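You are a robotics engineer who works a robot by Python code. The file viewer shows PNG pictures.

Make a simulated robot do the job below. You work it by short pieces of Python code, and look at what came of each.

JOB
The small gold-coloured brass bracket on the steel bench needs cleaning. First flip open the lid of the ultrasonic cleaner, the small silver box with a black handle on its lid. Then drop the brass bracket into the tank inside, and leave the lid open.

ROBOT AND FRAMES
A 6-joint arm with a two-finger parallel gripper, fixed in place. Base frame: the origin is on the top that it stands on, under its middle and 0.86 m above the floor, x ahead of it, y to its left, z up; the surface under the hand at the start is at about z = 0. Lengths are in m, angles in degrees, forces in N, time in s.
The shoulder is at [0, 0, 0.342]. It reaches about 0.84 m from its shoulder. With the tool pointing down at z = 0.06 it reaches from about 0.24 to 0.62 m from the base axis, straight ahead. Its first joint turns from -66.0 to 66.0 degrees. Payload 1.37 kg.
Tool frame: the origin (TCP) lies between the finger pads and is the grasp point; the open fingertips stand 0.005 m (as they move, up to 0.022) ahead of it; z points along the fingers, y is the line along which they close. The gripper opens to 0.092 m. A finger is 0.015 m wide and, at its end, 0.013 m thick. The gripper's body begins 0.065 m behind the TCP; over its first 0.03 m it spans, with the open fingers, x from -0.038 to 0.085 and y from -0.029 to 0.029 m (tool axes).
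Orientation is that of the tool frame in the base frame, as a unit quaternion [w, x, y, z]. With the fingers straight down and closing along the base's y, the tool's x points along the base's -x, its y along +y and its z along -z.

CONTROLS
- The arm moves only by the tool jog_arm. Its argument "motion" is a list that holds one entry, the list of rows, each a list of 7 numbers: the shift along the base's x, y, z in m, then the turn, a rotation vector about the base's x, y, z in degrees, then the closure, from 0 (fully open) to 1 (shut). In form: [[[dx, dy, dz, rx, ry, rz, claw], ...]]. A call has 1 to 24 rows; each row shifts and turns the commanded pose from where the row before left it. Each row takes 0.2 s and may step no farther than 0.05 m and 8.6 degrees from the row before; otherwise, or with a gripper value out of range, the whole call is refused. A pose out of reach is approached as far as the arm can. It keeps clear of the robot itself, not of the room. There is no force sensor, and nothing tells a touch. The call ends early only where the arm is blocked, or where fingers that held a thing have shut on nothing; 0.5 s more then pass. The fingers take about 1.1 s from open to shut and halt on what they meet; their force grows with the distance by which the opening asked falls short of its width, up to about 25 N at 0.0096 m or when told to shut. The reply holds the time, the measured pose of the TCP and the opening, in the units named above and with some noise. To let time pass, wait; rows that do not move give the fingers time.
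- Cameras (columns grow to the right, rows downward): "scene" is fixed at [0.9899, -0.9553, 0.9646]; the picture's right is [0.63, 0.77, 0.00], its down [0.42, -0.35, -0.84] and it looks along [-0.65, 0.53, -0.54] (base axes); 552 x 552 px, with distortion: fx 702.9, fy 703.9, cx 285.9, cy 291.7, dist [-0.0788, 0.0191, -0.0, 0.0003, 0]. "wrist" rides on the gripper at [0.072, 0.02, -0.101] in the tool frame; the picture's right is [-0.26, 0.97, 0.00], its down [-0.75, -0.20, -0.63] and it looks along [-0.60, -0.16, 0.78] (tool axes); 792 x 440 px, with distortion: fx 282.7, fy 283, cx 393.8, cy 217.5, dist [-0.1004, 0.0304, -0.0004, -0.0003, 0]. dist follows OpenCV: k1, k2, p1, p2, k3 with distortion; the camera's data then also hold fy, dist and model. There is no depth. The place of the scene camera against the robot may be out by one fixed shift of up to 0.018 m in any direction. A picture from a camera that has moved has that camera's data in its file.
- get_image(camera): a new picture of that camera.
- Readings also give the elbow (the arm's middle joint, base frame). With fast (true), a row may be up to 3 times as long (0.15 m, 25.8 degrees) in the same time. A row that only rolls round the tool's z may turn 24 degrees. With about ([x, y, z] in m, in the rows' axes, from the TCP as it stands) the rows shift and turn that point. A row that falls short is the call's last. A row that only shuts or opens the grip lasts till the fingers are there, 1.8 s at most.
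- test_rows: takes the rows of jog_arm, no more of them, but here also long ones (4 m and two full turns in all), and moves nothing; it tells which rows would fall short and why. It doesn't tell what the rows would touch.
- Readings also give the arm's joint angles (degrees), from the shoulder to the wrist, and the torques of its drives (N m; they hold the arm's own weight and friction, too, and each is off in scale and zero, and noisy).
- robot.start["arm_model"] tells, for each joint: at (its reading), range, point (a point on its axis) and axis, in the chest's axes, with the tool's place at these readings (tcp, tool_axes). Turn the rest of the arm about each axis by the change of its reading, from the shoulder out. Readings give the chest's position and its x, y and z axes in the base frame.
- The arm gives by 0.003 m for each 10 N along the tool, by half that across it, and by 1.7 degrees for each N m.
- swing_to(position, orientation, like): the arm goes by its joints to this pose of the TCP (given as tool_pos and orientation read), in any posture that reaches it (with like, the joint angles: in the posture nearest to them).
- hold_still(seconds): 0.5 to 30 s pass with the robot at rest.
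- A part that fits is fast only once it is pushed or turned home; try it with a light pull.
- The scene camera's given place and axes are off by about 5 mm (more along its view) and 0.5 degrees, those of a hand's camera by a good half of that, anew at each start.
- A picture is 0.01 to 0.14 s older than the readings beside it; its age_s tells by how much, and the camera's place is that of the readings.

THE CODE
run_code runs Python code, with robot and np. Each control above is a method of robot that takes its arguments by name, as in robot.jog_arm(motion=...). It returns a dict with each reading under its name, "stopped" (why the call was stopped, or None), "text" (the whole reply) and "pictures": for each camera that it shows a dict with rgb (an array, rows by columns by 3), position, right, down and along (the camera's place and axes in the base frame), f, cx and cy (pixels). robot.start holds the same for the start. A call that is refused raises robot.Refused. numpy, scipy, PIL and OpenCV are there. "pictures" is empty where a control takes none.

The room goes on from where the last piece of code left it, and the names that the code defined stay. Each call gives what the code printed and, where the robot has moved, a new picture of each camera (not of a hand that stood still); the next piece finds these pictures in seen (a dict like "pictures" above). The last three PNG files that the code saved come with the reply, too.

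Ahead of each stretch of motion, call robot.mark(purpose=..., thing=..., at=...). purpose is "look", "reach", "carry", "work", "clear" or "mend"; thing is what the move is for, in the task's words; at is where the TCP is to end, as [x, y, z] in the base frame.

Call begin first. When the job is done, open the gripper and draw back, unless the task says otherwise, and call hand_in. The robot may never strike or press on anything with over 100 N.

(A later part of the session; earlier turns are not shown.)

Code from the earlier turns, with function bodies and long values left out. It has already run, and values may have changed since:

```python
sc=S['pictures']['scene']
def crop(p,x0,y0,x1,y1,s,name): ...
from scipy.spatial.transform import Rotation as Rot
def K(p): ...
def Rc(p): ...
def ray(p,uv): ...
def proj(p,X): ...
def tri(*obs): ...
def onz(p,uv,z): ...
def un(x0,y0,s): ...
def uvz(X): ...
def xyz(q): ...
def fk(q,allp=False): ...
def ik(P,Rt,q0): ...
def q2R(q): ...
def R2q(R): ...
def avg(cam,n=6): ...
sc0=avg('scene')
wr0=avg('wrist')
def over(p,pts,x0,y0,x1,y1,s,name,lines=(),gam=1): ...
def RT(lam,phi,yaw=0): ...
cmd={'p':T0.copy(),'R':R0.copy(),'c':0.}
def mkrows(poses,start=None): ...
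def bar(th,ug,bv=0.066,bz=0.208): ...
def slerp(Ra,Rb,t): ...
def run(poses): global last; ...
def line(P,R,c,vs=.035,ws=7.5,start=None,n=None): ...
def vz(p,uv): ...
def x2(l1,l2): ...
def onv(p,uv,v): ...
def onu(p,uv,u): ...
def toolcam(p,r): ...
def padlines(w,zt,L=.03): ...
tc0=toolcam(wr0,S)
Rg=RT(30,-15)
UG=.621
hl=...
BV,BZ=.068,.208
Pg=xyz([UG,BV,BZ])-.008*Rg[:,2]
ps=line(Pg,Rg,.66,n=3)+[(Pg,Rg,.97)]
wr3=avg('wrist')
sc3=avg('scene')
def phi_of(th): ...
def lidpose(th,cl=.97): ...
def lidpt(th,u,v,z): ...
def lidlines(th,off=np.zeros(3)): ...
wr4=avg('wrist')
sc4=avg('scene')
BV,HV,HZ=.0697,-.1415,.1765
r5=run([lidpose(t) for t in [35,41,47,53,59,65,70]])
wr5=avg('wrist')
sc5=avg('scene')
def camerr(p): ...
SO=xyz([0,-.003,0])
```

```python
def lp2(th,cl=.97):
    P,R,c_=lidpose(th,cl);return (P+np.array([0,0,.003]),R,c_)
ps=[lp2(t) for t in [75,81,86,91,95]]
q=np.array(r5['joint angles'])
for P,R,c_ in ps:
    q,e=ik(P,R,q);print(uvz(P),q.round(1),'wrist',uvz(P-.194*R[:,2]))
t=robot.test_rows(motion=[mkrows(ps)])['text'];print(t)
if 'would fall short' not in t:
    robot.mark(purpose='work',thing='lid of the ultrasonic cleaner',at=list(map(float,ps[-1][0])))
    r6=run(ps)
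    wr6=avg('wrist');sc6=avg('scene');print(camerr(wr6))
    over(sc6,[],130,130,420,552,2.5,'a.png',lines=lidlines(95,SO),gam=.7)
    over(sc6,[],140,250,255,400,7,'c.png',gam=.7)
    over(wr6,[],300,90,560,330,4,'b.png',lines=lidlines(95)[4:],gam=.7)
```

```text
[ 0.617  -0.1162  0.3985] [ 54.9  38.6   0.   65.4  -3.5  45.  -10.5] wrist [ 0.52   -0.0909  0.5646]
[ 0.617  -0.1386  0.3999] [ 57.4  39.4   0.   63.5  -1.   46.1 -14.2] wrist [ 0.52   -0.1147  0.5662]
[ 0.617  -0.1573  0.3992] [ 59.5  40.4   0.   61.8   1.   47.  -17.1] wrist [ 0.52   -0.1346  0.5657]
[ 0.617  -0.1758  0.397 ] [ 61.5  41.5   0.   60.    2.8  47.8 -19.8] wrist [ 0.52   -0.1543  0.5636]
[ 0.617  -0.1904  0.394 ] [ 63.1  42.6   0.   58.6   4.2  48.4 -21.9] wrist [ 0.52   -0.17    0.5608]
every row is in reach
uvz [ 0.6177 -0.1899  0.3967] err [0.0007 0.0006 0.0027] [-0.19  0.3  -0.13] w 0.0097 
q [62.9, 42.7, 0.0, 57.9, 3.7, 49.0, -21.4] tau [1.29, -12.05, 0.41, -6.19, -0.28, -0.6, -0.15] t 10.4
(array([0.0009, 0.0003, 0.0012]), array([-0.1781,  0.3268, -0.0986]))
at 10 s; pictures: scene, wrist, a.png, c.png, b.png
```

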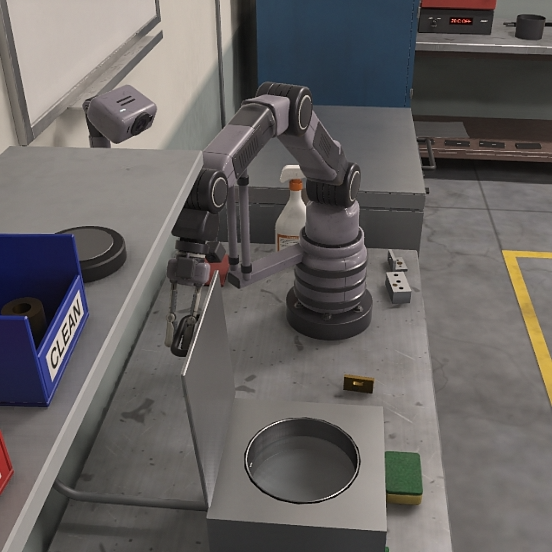

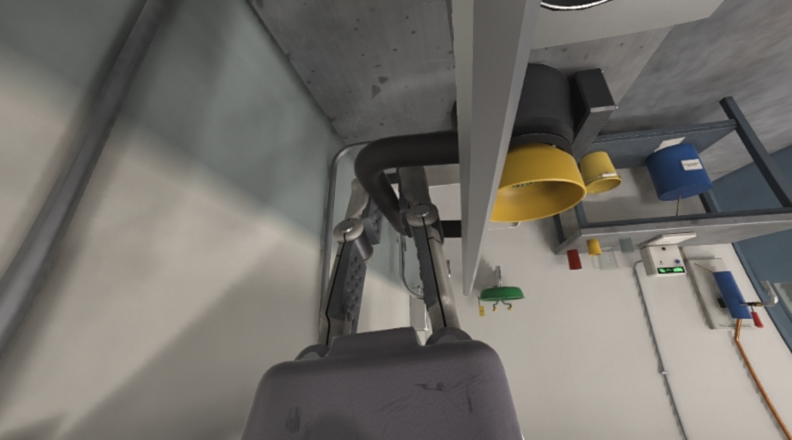

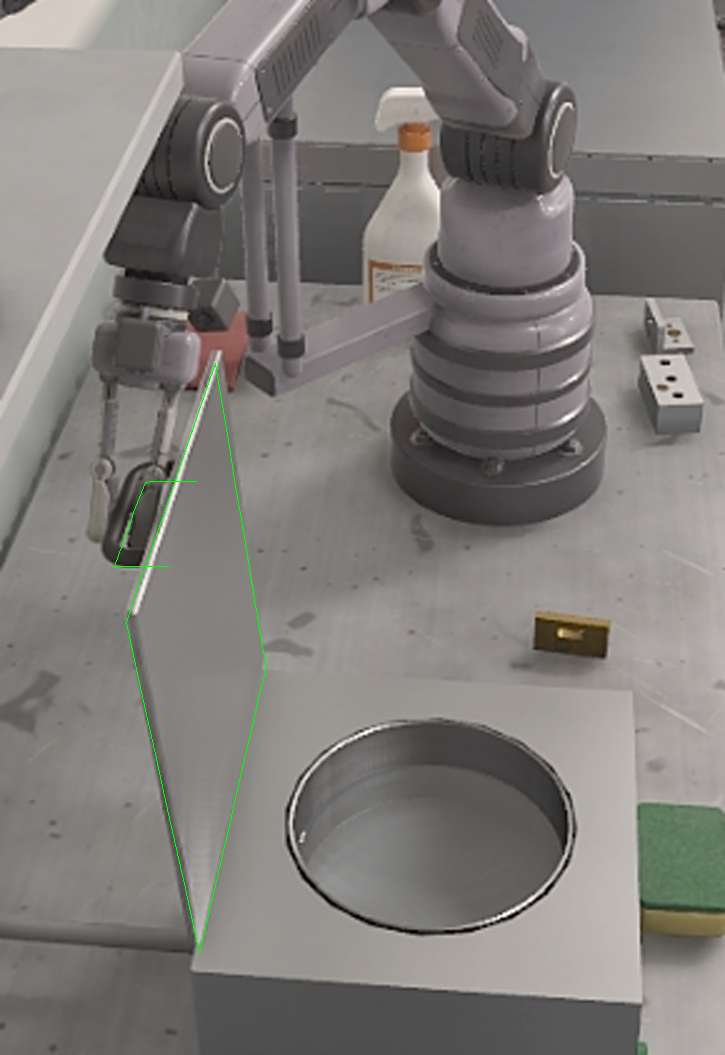

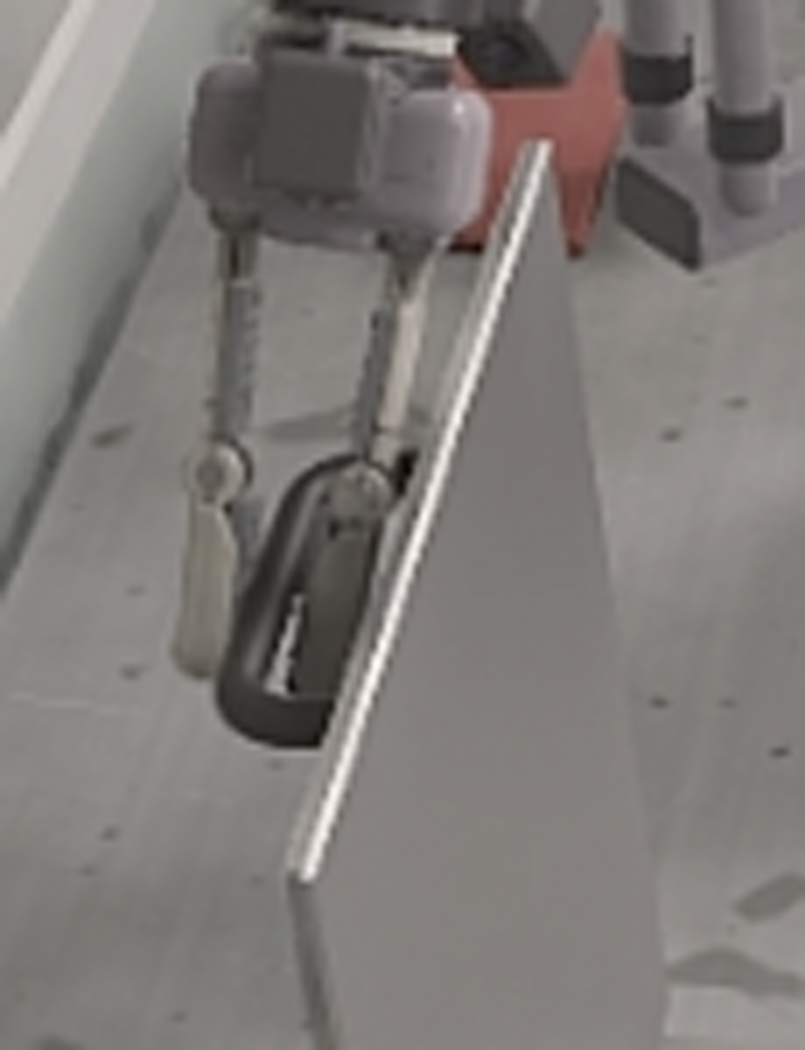

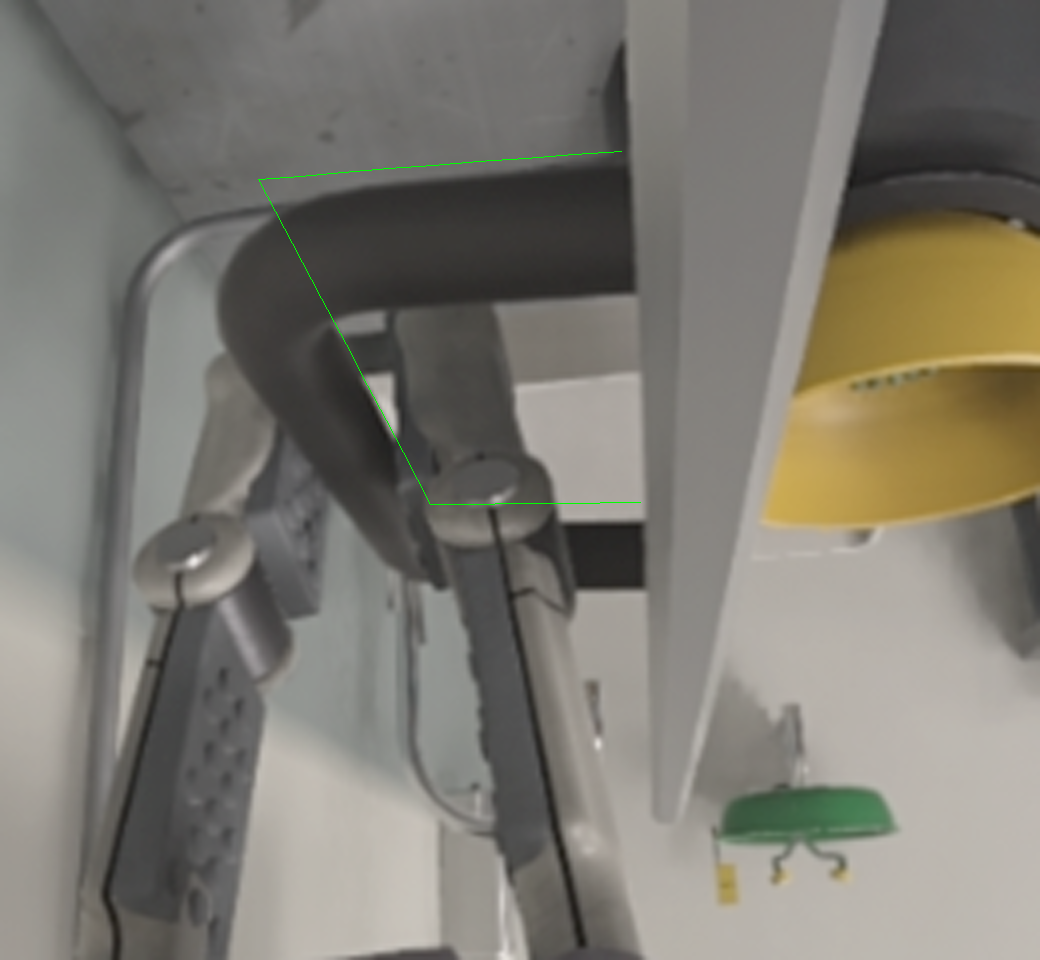

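```python
P6,R6=cmd['p'].copy(),cmd['R'].copy()
Pout=P6-.07*R6[:,2]
robot.mark(purpose='clear',thing='black handle on the lid of the ultrasonic cleaner',at=list(map(float,Pout)))
r7=run([(P6,R6,.81)])
wr7=avg('wrist',3)
over(wr7,[],300,90,560,330,4,'b.png',gam=.7)
print(robot.test_rows(motion=[mkrows(line(Pout,R6,.81,n=4))])['text'])
q,e=ik(Pout,R6,r7['joint angles']);print(q,uvz(Pout))
```

```text
uvz [ 0.6174 -0.1914  0.3937] err [ 0.0004 -0.001  -0.0003] [-0.11  0.2  -0.21] w 0.0171 
q [63.0, 42.9, 0.0, 57.8, 3.8, 48.9, -21.5] tau [0.02, -13.78, 0.58, -6.21, 0.13, -0.34, 0.0] t 10.9
every row is in reach
[ 63.5416  34.5361   0.      61.4377   4.2058  53.5449 -21.9967] [ 0.582  -0.1831  0.4542]
at 11 s; pictures: scene, wrist, b.png
```

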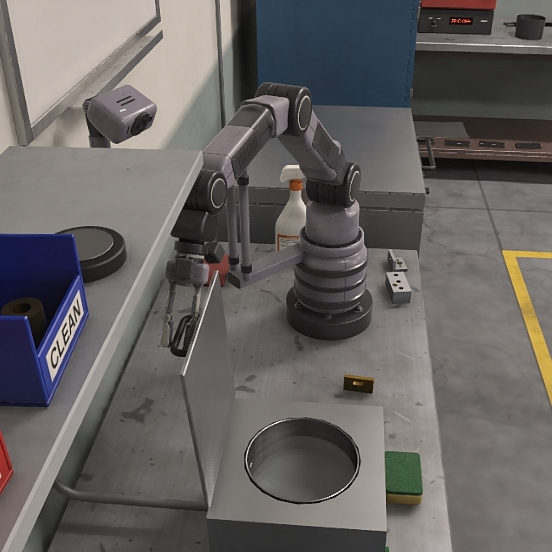

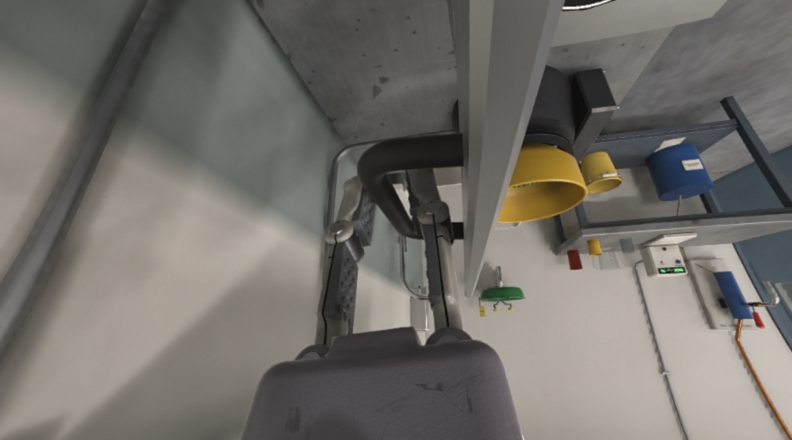

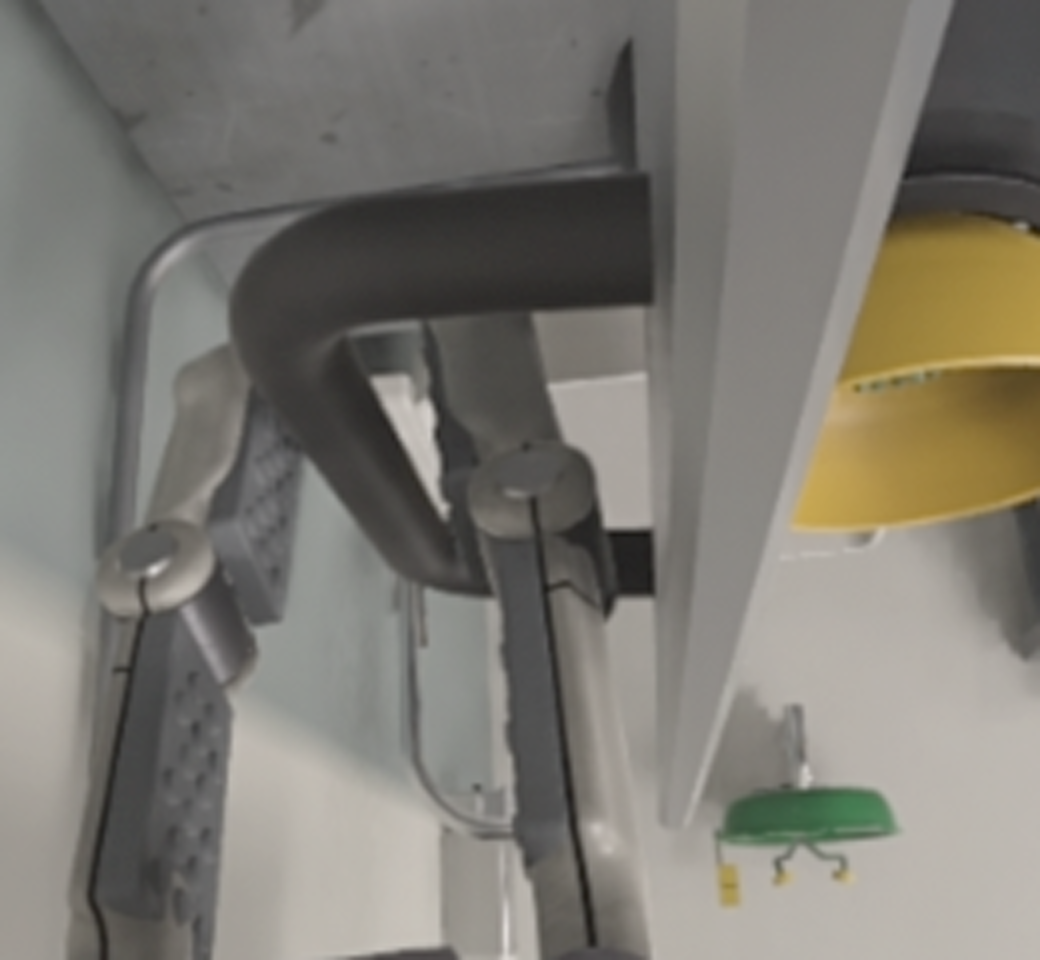

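```python
Pout=P6-.068*R6[:,2]
robot.mark(purpose='clear',thing='black handle on the lid of the ultrasonic cleaner',at=list(map(float,Pout)))
r8=run(line(Pout,R6,.81,n=4))
wr8=avg('wrist');sc8=avg('scene');print(camerr(wr8))
over(sc8,[],130,130,420,552,2.5,'a.png',lines=lidlines(95,SO),gam=.7)
over(wr8,[],280,0,600,300,3,'b.png',gam=.7)
over(sc8,[],230,360,400,520,6,'c.png',gam=.7)
```

```text
uvz [ 0.5834 -0.1814  0.4541] err [0.0004 0.0018 0.0016] [-0.17  0.19 -0.01] w 0.0171 
q [63.3, 34.7, 0.0, 61.1, 3.7, 53.8, -21.5] tau [0.23, -12.47, 0.46, -5.84, -0.02, -0.22, 0.03] t 12.2
(array([-0.0006,  0.0015,  0.0003]), array([-0.0791,  0.1814, -0.0883]))
at 12 s; pictures: scene, wrist, a.png, b.png, c.png
```

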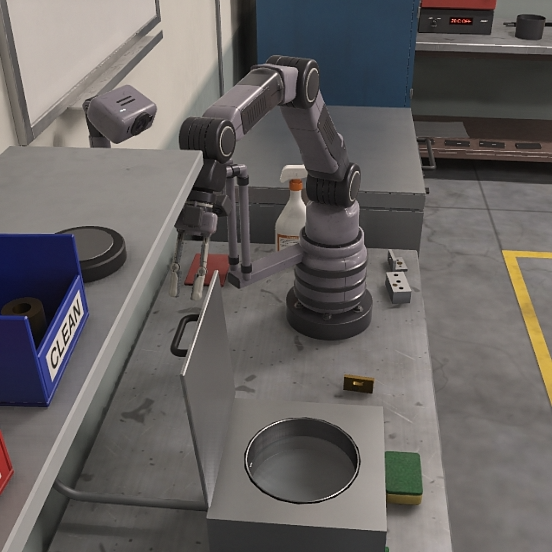

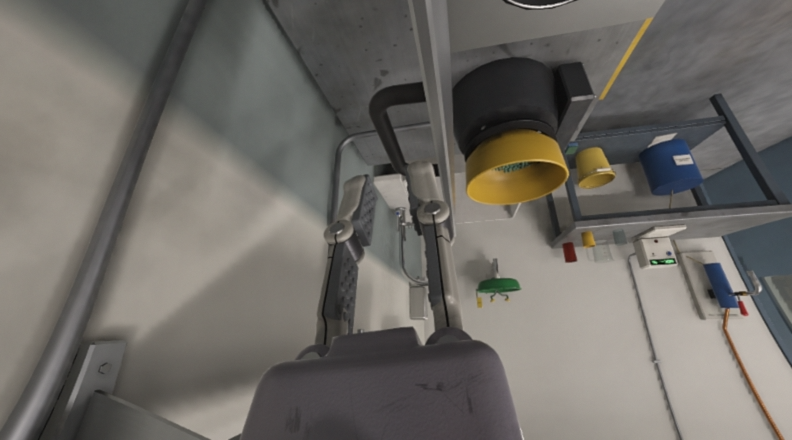

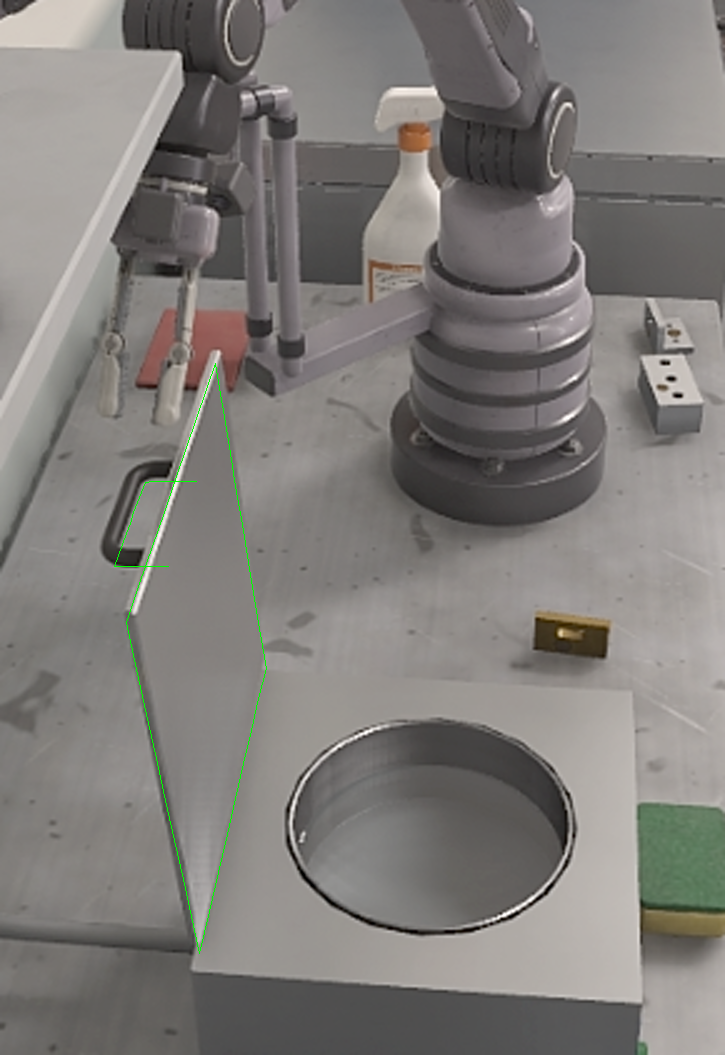

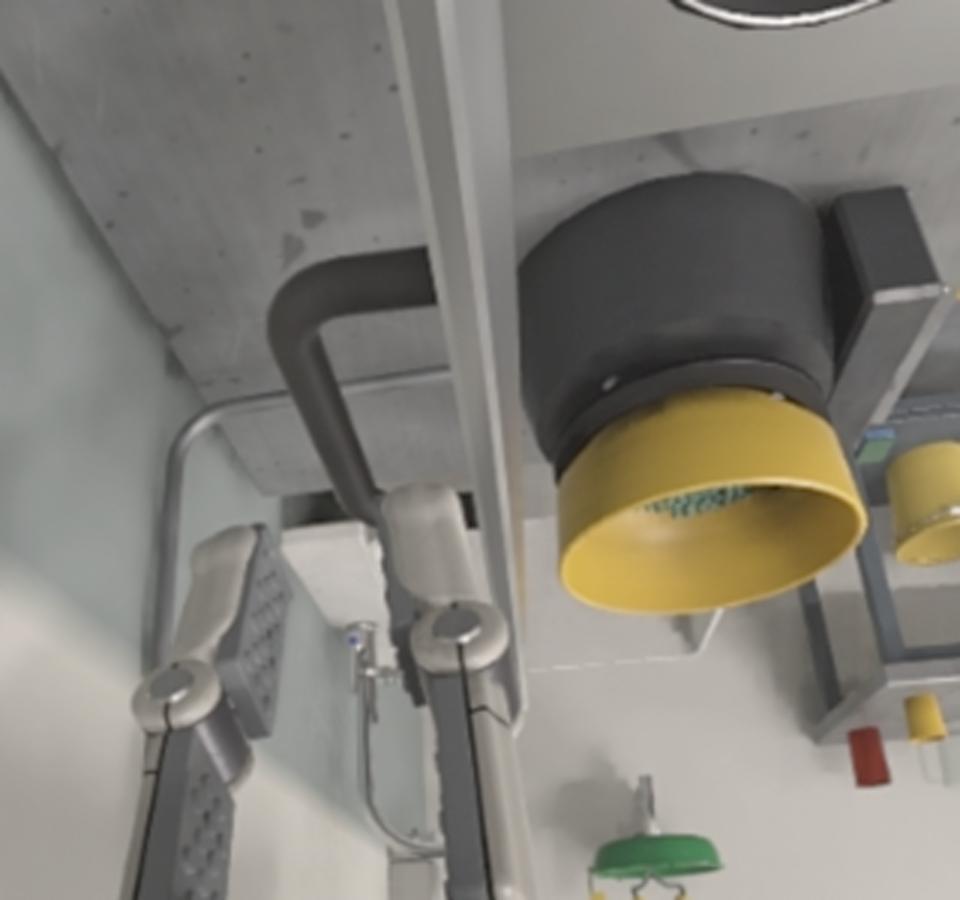

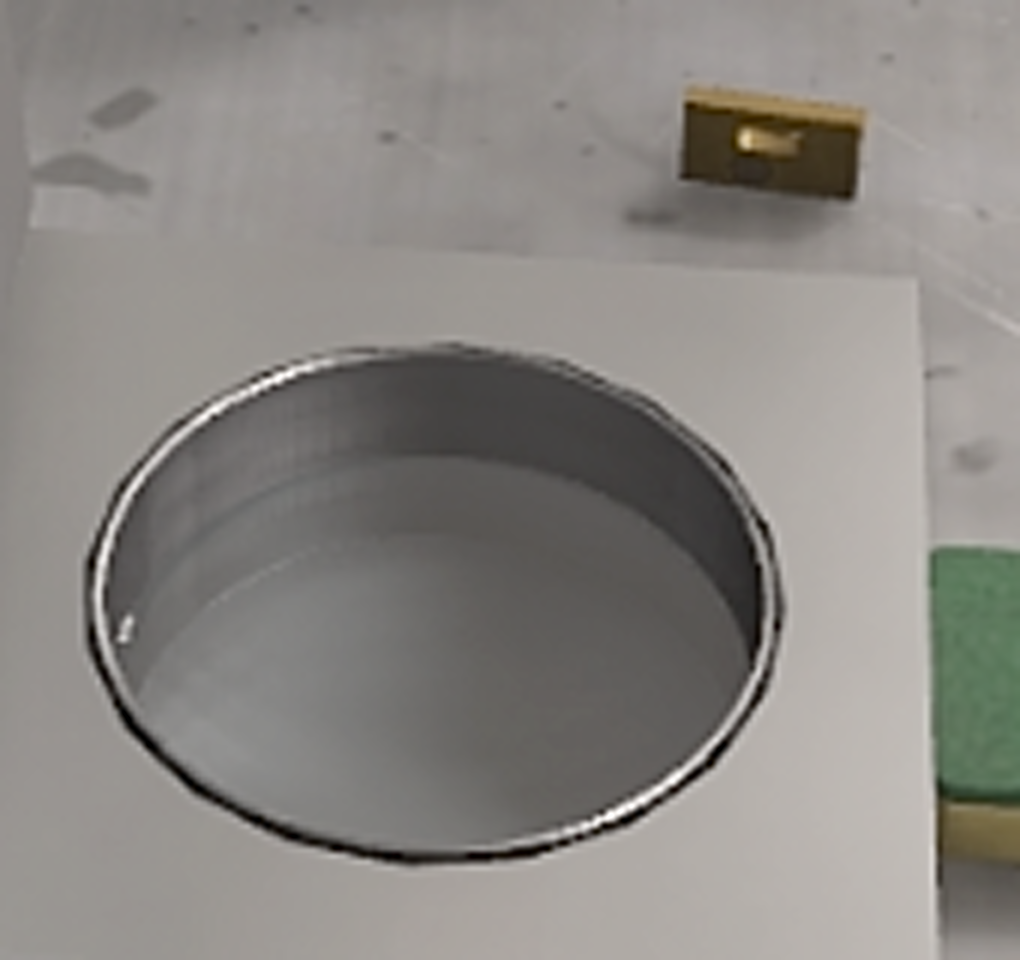

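```python
uk=un(230,360,6)
rim=np.array([uvz(onz(sc8,uk(*p),.172)) for p in [(93,600),(430,349),(778,610),(440,858),(190,435),(680,428),(170,752),(700,768)]])
def circ(P):
    A=np.c_[2*P[:,0],2*P[:,1],np.ones(len(P))];s=np.linalg.lstsq(A,(P[:,:2]**2).sum(1),rcond=None)[0];return s[:2],np.sqrt(s[2]+s[0]**2+s[1]**2)
cc,rr=circ(rim);print('rim',cc,rr)
print('liquid',onu(sc8,uk(430,456),cc[0]-rr+.003),'floor',onu(sc8,uk(430,533),cc[0]-rr+.003))
ul=un(330,360,16)
b1,b2=uvz(onz(sc,ul(213,477),0)),uvz(onz(sc,ul(685,535),0));print(b1,b2,onu(sc,ul(225,272),b1[0]),onu(sc,ul(700,335),b2[0]))
over(wr0,[],415,0,470,30,18,'a.png',gam=.7)
def bez(Ps,t):
    Ps=[np.array(p) for p in Ps]
    while len(Ps)>1: Ps=[(1-t)*Ps[i]+t*Ps[i+1] for i in range(len(Ps)-1)]
    return Ps[0]
def curve(Ps,n,ease=.35):
    ts=np.linspace(0,1,400);X=np.array([bez(Ps,t) for t in ts]);s=np.r_[0,np.cumsum(np.linalg.norm(np.diff(X,axis=0),axis=1))]
    k=np.arange(1,n+1)/n;k=k-ease*np.sin(2*np.pi*k)/(2*np.pi)
    return [(bez(Ps,np.interp(x*s[-1],s,ts)),x) for x in k]
Rb=RT(0,0,-4)
Pab=xyz([.262,.068,.11])
cv_=curve([cmd['p'],xyz([.53,-.04,.49]),xyz([.27,.068,.36]),Pab],18)
ps=[(P,slerp(cmd['R'],Rb,x),.81*float(np.clip(1-(x-.15)/.6,0,1))) for P,x in cv_]
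q=np.array(r8['joint angles'])
for P,R,c_ in ps:
    q,e=ik(P,R,q);print(uvz(P),q.round(1),round(c_,2))
print(max(np.linalg.norm(r_[:3]) for r_ in mkrows(ps)))
print(robot.test_rows(motion=[mkrows(ps+[(xyz([.258,.068,.025]),Rb,0)])])['text'])
```

```text
rim [ 0.6194 -0.0241] 0.08648492958742798
liquid [ 0.5359 -0.0325  0.1355] floor [ 0.5359 -0.0321  0.1058]
[0.2561 0.0336 0.    ] [0.2617 0.0947 0.    ] [0.2561 0.0336 0.0345] [0.2617 0.0943 0.0336]
[ 0.5742 -0.1634  0.4566] [ 61.6  32.5   0.   64.2   2.8  53.8 -19.3] 0.81
[ 0.5625 -0.1431  0.4587] [ 59.7  29.9   0.   67.9   1.5  53.8 -16.7] 0.81
[ 0.5472 -0.122   0.4583] [ 57.6  26.9   0.   72.6   0.2  53.3 -13.9] 0.81
[ 0.5278 -0.0998  0.4547] [ 55.4  23.6   0.   78.3  -1.1  52.5 -10.8] 0.79
[ 0.5043 -0.0768  0.4474] [53.  20.1  0.  84.8 -2.4 51.3 -7.4] 0.71
[ 0.4771 -0.0537  0.4355] [50.3 16.6  0.  92.1 -3.7 49.6 -3.6] 0.63
[ 0.447  -0.0312  0.4186] [47.5 13.3  0.  99.8 -4.8 47.4  0.5] 0.54
[ 0.4154 -0.01    0.3968] [ 44.5  10.6   0.  107.8  -5.9  44.6   4.8] 0.44
[0.3841 0.009  0.3703] [ 41.4   8.8   0.  115.6  -6.8  41.1   9.2] 0.34
[0.3548 0.0254 0.34  ] [ 38.5   8.4   0.  122.9  -7.5  36.6  13.6] 0.24
[0.329  0.0388 0.3073] [ 35.8   9.6   0.  129.4  -8.2  31.3  17.8] 0.14
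[0.3077 0.0491 0.2735] [ 33.6  12.4   0.  134.9  -8.9  25.1  21.5] 0.05
[0.2913 0.0566 0.2405] [ 32.   16.6   0.  138.9  -9.8  18.6  24.9] 0.0
[0.2794 0.0616 0.2093] [ 30.9  21.7   0.  141.6 -11.5  12.4  28.3] 0.0
[0.2714 0.0649 0.181 ] [ 30.3  27.1   0.  143.1 -15.2   6.8  33. ] 0.0
[0.2663 0.0668 0.1554] [ 30.1  32.4   0.  143.6 -30.5   2.2  48.9] 0.0
[0.2634 0.0677 0.1321] [ 30.2  37.4   0.  143.3  17.3  -1.8   1.3] 0.0
[0.262 0.068 0.11 ] [ 30.5  42.2   0.  142.5  -0.1  -4.6  18.6] 0.0
0.045212388382439496
would fall short: row 17, 18, 19 (row 17: the arm can't take that pose from this posture; short by 0.011 m and 0.0 degrees; another posture of the arm reaches the last pose)
at 12 s; pictures: scene, wrist, a.png
```

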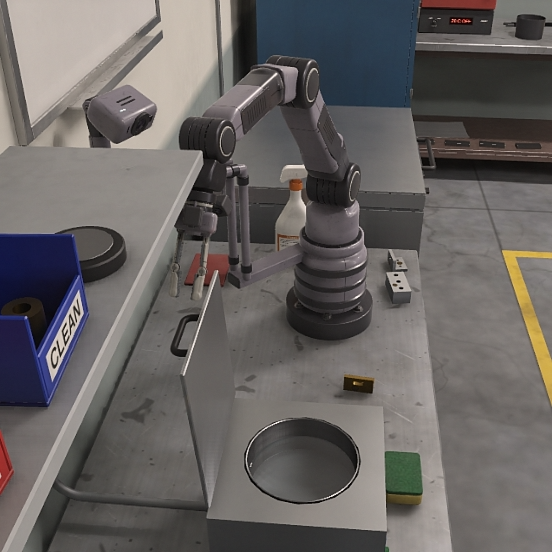

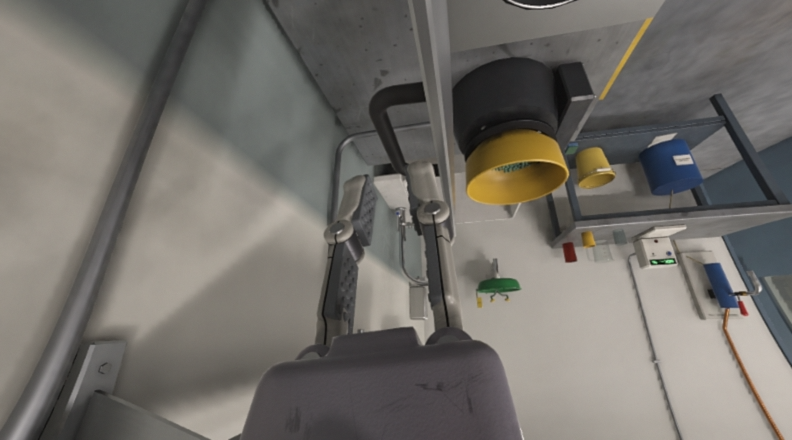

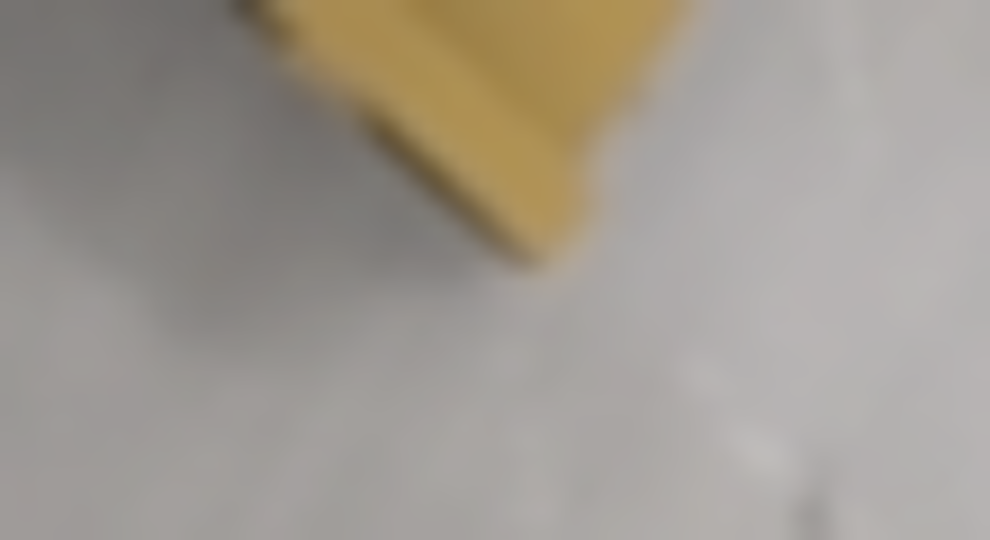

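```python
for lam in [-12,-15]:
    Rb=RT(lam,0,-5)
    Pb=xyz([.258,.068,.034]);Pab=Pb-.085*Rb[:,2]
    cv_=curve([cmd['p'],xyz([.53,-.04,.49]),Pab-.24*Rb[:,2],Pab],17)
    ps=[(P,slerp(cmd['R'],Rb,x),.81*float(np.clip(1-(x-.15)/.6,0,1))) for P,x in cv_]
    ex=[(Pb,Rb,0),(xyz([.3,.06,.15]),RT(-12,0,-5),0),(xyz([.45,.02,.26]),RT(-8,0,-5),0),(xyz([.61,-.02,.25]),RT(0,0,-5),0),(xyz([.615,-.02,.155]),RT(-2,0,-5),0)]
    q=np.array(r8['joint angles'])
    for i,(P,R,c_) in enumerate(ps+ex):
        q,e=ik(P,R,q)
        if i>11: print(uvz(P),q.round(1),round(e,4))
    print(max(np.linalg.norm(r_[:3]) for r_ in mkrows(ps)))
    print(robot.test_rows(motion=[mkrows(ps+ex)])['text'])
```

```text
[0.3075 0.0581 0.2161] [ 34.4  25.6   0.  129.6   0.4  29.4  14. ] 0.0
[0.296  0.0619 0.1877] [ 33.9  30.    0.  131.3   2.6  25.4  12.8] 0.0
[0.2873 0.0644 0.1622] [ 33.7  34.4   0.  132.2   5.2  22.   10.8] 0.0
[0.2808 0.0658 0.139 ] [ 33.6  38.6   0.  132.3   8.1  19.3   8.2] 0.0
[0.2756 0.0665 0.1171] [ 33.7  42.7   0.  131.9  11.4  17.2   5. ] 0.0
[0.258 0.068 0.034] [ 32.8  57.9   0.  131.2  56.6   4.2 -39.7] 0.0
[0.3  0.06 0.15] [ 35.6  38.2   0.  127.5   6.8  26.2   8. ] 0.0
[0.45 0.02 0.26] [42.9 37.3  0.  92.5  1.2 58.2  6.4] 0.0
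[ 0.61 -0.02  0.25] [46.9 61.7  0.  42.8  0.  75.5  3.1] 0.0
[ 0.615 -0.02   0.155] [46.9 71.6  0.  40.5  0.1 69.9  3.1] 0.0
0.04609651420522697
every row is in reach
[0.315  0.0575 0.2132] [ 35.1  27.6   0.  126.5   1.3  32.9  12.5] 0.0
[0.3029 0.0614 0.1852] [ 34.6  31.8   0.  128.2   3.5  29.3  11.3] 0.0
[0.2935 0.0638 0.1602] [ 34.4  35.9   0.  129.    5.8  26.3   9.6] 0.0
[0.2861 0.0653 0.1376] [ 34.3  39.9   0.  129.2   8.2  23.9   7.5] 0.0
[0.2799 0.0661 0.1161] [ 34.4  43.9   0.  129.   10.7  22.    5.1] 0.0
[0.258 0.068 0.034] [ 33.3  58.3   0.  129.2  31.6   8.2 -15.2] 0.0
[0.3  0.06 0.15] [ 35.6  38.2   0.  127.5   6.8  26.2   8. ] 0.0
[0.45 0.02 0.26] [42.9 37.3  0.  92.5  1.2 58.2  6.4] 0.0
[ 0.61 -0.02  0.25] [46.9 61.7  0.  42.8  0.  75.5  3.1] 0.0
[ 0.615 -0.02   0.155] [46.9 71.6  0.  40.5  0.1 69.9  3.1] 0.0
0.04573797022431927
every row is in reach
at 12 s; pictures: scene, wrist
```

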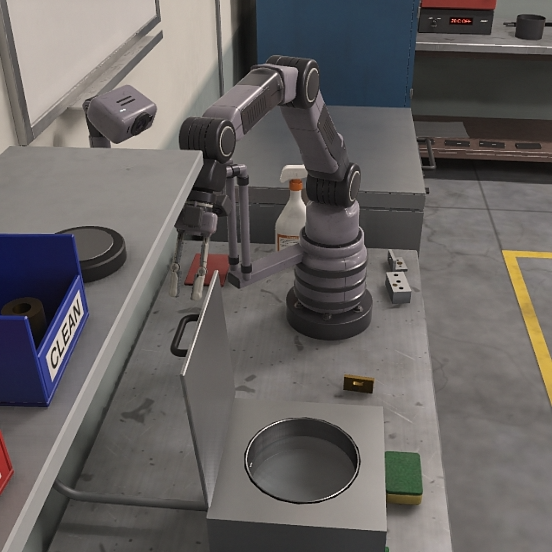

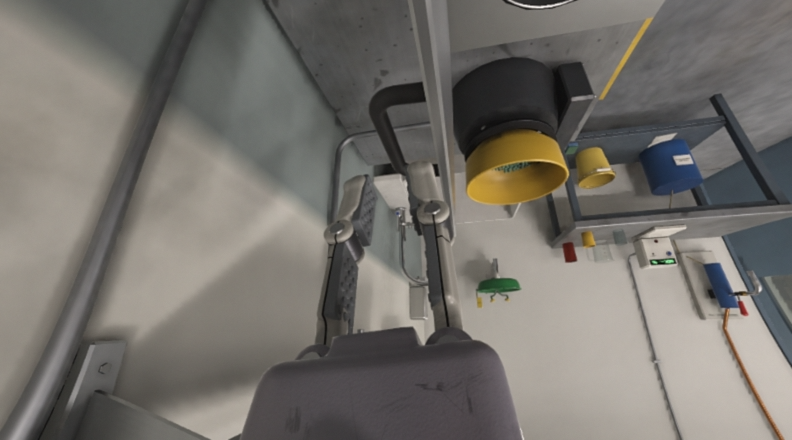

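```python
Rb=RT(-15,0,-5)
Pb=xyz([.258,.068,.034]);Pab=Pb-.085*Rb[:,2]
cv_=curve([cmd['p'],xyz([.53,-.05,.52]),Pab-.24*Rb[:,2],Pab],18)
ps=[(P,slerp(cmd['R'],Rb,x),.81*float(np.clip(1-(x-.15)/.6,0,1))) for P,x in cv_]
robot.mark(purpose='reach',thing='brass bracket',at=list(map(float,Pb)))
r9=run(ps)
wr9=avg('wrist');sc9=avg('scene');print(camerr(wr9))
over(wr9,[],320,50,480,180,7,'a.png',gam=.7)
over(sc9,[],320,310,410,410,9,'b.png',gam=.7)
```

```text
uvz [0.28   0.0676 0.1151] err [ 0.0001  0.0015 -0.001 ] [0.   0.06 0.39] w 0.092 
q [34.2, 44.1, 0.0, 128.5, 11.0, 22.3, 4.9] tau [0.56, -9.73, 0.62, -0.95, 0.06, 0.16, 0.03] t 16.3
(array([ 0.0014,  0.0014, -0.0018]), array([0.2104, 0.0827, 0.2913]))
at 16 s; pictures: scene, wrist, a.png, b.png
```

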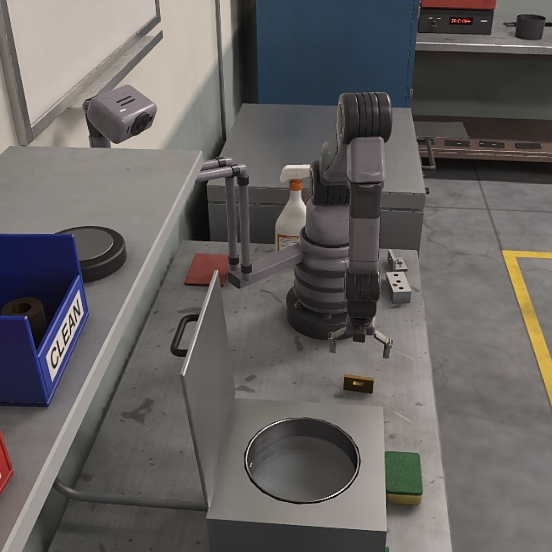

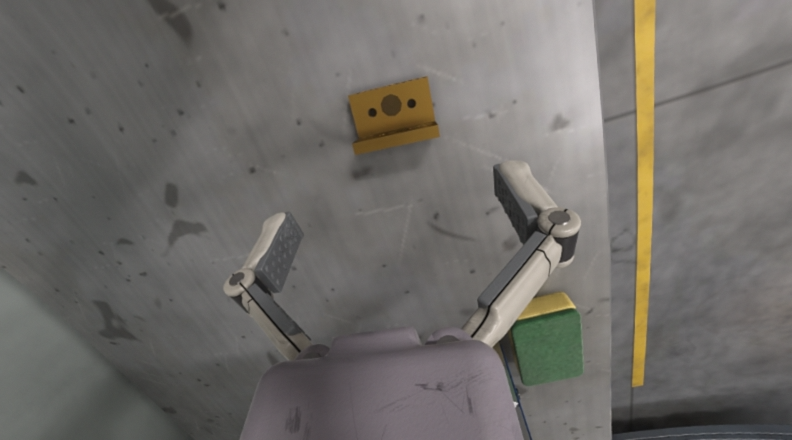

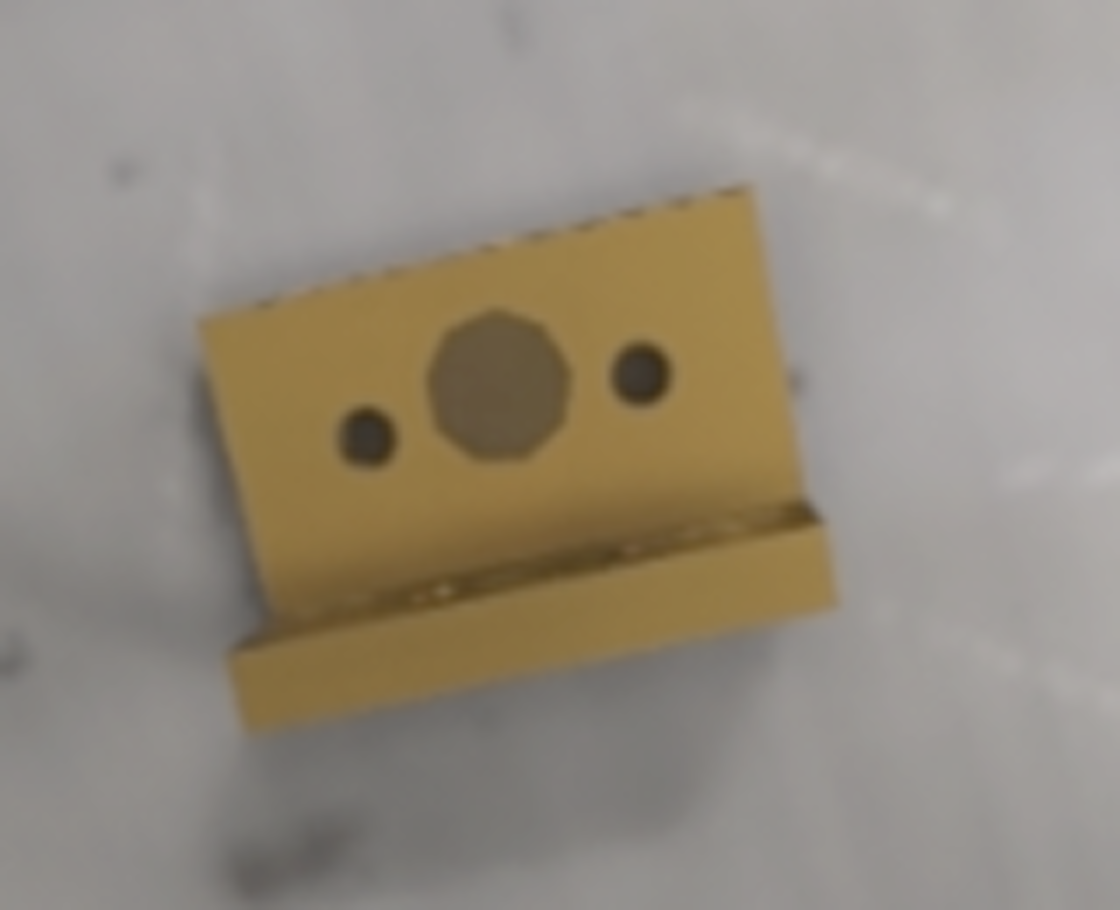

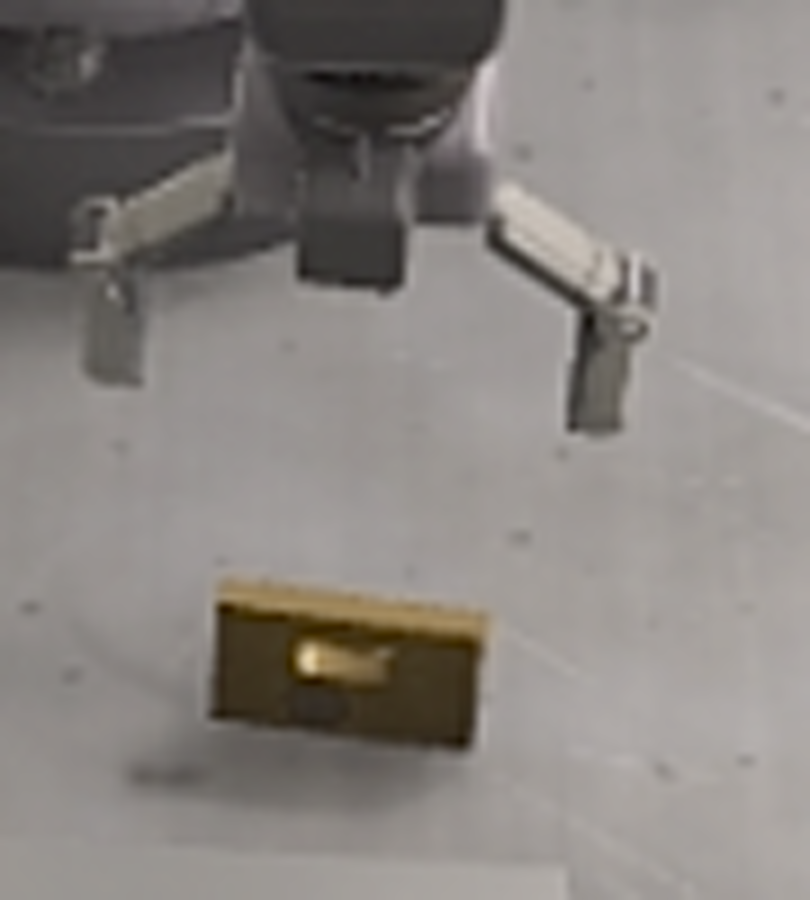

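```python
um=un(320,50,7)
for s_,w_ in [(ul(225,272),um(249,738)),(ul(700,335),um(838,604))]:
    X,e=tri((sc,s_),(wr9,w_));print(uvz(X),e)
X,e=tri((wr0,un(415,0,18)(545,268)),(wr9,um(838,604)));print('wr',uvz(X),e)
for zt in [.034,.037]:
    top=np.array([uvz(onz(wr9,um(*p),zt)) for p in [(228,656),(249,738),(838,604),(822,520)]]);print(top,top.mean(0))
    dd=(top[2]+top[3]-top[0]-top[1])/2;print(np.linalg.norm(dd),np.degrees(np.arctan2(-dd[0],dd[1])))
print([uvz(onz(wr9,um(*p),.008)) for p in [(198,323),(752,186),(273,620),(806,500)]])
```

```text
[0.2635 0.0372 0.0392] [0.0039, 0.0039]
[0.27   0.0964 0.0405] [0.0026, 0.0026]
wr [0.2715 0.0988 0.0295] [0.0006, 0.0006]
[[0.2565 0.0409 0.034 ]
 [0.2648 0.0398 0.034 ]
 [0.2711 0.0992 0.034 ]
 [0.2631 0.1    0.034 ]] [0.2639 0.07   0.034 ]
0.05955032899254021 -6.165015202638159
[[0.2563 0.0417 0.037 ]
 [0.2644 0.0406 0.037 ]
 [0.2706 0.0991 0.037 ]
 [0.2627 0.0998 0.037 ]] [0.2635 0.0703 0.037 ]
0.058641163664409836 -6.16501520263812
[array([0.225 , 0.0447, 0.008 ]), array([0.2319, 0.1039, 0.008 ]), array([0.2567, 0.0406, 0.008 ]), array([0.2636, 0.1001, 0.008 ])]
at 16 s; pictures: none, as the robot has not moved
```

```python
Rb=RT(-15,0,-6.2)
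Pb=xyz([.2645,.070,.029])
robot.mark(purpose='reach',thing='brass bracket',at=list(map(float,Pb)))
p0,Rs=cmd['p'].copy(),cmd['R'].copy()
ps=[(p0+(Pb-p0)*t,slerp(Rs,Rb,t),.12*t) for t in [.2,.48,.74,.92,1]]+[(Pb,Rb,.5)]
r10=run(ps)
wr10=avg('wrist');sc10=avg('scene');print(camerr(wr10))
over(wr10,[],250,70,550,300,4,'a.png',gam=.7)
over(sc10,[],320,320,410,420,9,'b.png',gam=.7)
```

```text
uvz [0.2647 0.0719 0.0276] err [ 0.0002  0.0019 -0.0014] [0.02 0.16 0.03] w 0.0601 
q [33.2, 59.3, 0.0, 127.2, 30.6, 9.3, -12.8] tau [0.19, -11.02, 0.47, 0.11, -0.09, 0.22, 0.06] t 18.4
(array([-0.0001,  0.0009, -0.0009]), array([ 0.0752,  0.2288, -0.1381]))
at 18 s; pictures: scene, wrist, a.png, b.png
```

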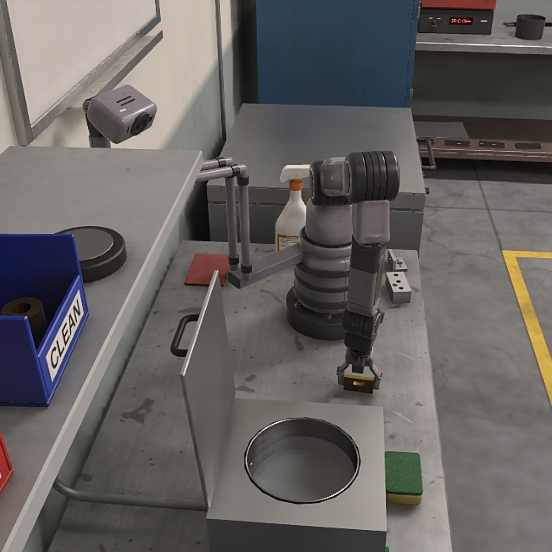

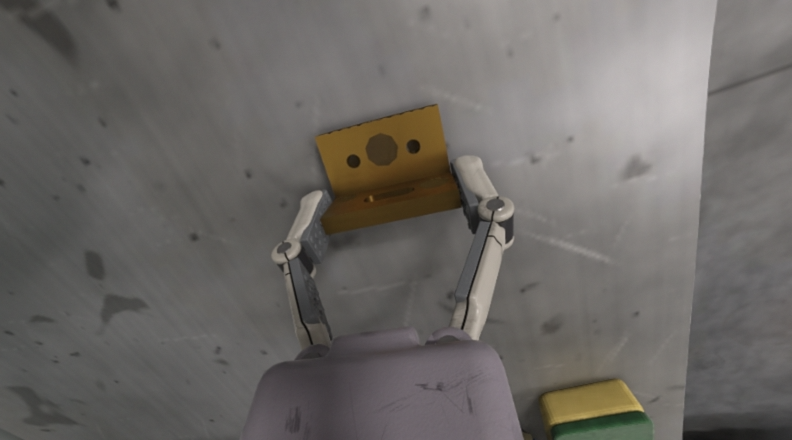

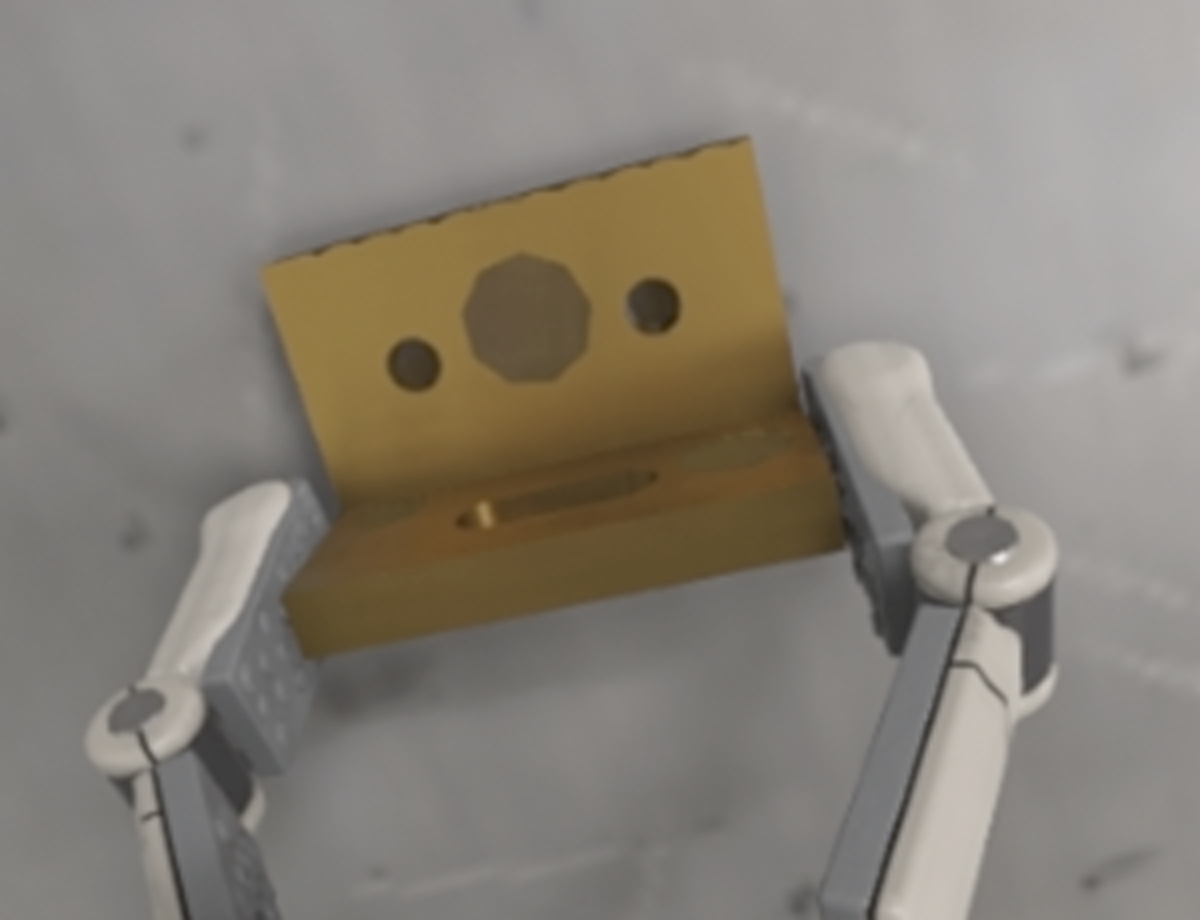

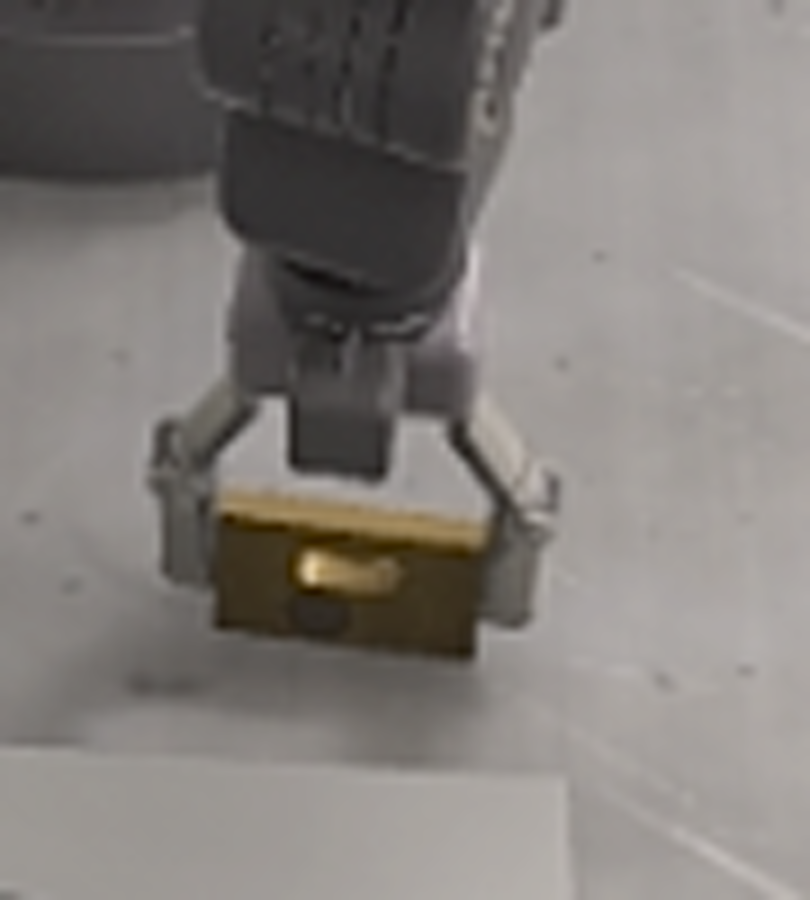

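```python
Rk=RT(-2,0,-4)
Pk=xyz([.618,-.02,.228])
cv_=curve([cmd['p'],xyz([.30,.068,.26]),xyz([.53,-.005,.33]),Pk],18,ease=.6)
ps=[(P,slerp(Rb,Rk,float(np.clip((x-.2)/.7,0,1))),.5) for P,x in cv_]
q=np.array(r10['joint angles'])
for P,R,c_ in ps:
    q,e=ik(P,R,q);print(uvz(P),q.round(1))
t=robot.test_rows(motion=[mkrows(ps)])['text'];print(t,max(np.linalg.norm(r_[:3]) for r_ in mkrows(ps)))
ok=all(uvz(P)[2]>.235 for P,_,_ in ps if .45<uvz(P)[0]<.58)
if ok and 'would fall' not in t:
    robot.mark(purpose='carry',thing='brass bracket',at=list(map(float,xyz([.62,-.02,.155]))))
    r11=run(ps)
    wr11=avg('wrist');sc11=avg('scene');print(camerr(wr11))
    over(wr11,[],180,0,600,300,3,'a.png',gam=.7)
    over(sc11,[],230,360,400,520,6,'b.png',gam=.7)
```

```text
[0.2664 0.0698 0.0405] [ 33.5  57.1   0.  128.   26.2  10.3  -8.7]
[0.2692 0.0695 0.0538] [ 33.7  54.7   0.  128.3  21.9  12.1  -4.5]
[0.2734 0.0688 0.0706] [ 33.9  51.8   0.  128.5  17.6  14.7  -0.4]
[0.2801 0.0675 0.092 ] [ 34.4  48.1   0.  128.2  13.6  18.6   3.3]
[0.2906 0.0652 0.118 ] [ 35.1  44.    0.  126.8  10.2  23.9   6.2]
[0.3063 0.0614 0.1479] [ 35.9  39.6   0.  124.7   7.4  29.6   8.2]
[0.3283 0.0556 0.1795] [ 37.1  35.7   0.  120.8   5.1  35.8   9.2]
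[0.357  0.0479 0.2102] [ 38.6  33.4   0.  114.9   3.4  42.5   9.1]
[0.3915 0.0383 0.2369] [ 40.3  33.1   0.  107.2   2.2  49.    8.4]
[0.43   0.0275 0.2571] [41.9 34.9  0.  98.1  1.4 54.8  7.2]
[0.4694 0.0166 0.2693] [43.3 38.2  0.  88.1  0.9 59.8  5.9]
[0.5067 0.0064 0.2736] [44.5 42.7  0.  78.1  0.5 64.   4.8]
[ 0.5394 -0.0022  0.2711] [45.3 47.6  0.  68.5  0.3 67.5  3.8]
[ 0.5658 -0.0088  0.2639] [45.9 52.4  0.  60.   0.2 70.2  3.1]
[ 0.5857 -0.0134  0.2546] [46.4 56.8  0.  52.4  0.1 72.8  2.6]
[ 0.5999 -0.0165  0.2451] [46.6 61.   0.  45.5  0.1 75.6  2.4]
[ 0.6101 -0.0186  0.2364] [46.8 64.5  0.  39.6  0.1 78.   2.2]
[ 0.618 -0.02   0.228] [46.9 67.7  0.  34.1  0.1 80.2  2.1]
every row is in reach 0.044708966984557376
uvz [ 0.6168 -0.0187  0.2294] err [-0.0012  0.0013  0.0014] [ 0.1   0.3  -0.44] w 0.0601 
q [46.8, 68.3, 0.0, 32.6, 0.2, 81.4, 2.4] tau [0.14, -18.09, 0.41, -5.98, 0.01, 0.06, 0.0] t 22.4
(array([ 0.0001,  0.0007, -0.0004]), array([ 0.2017,  0.2125, -0.1709]))
at 22 s; pictures: scene, wrist, a.png, b.png
```

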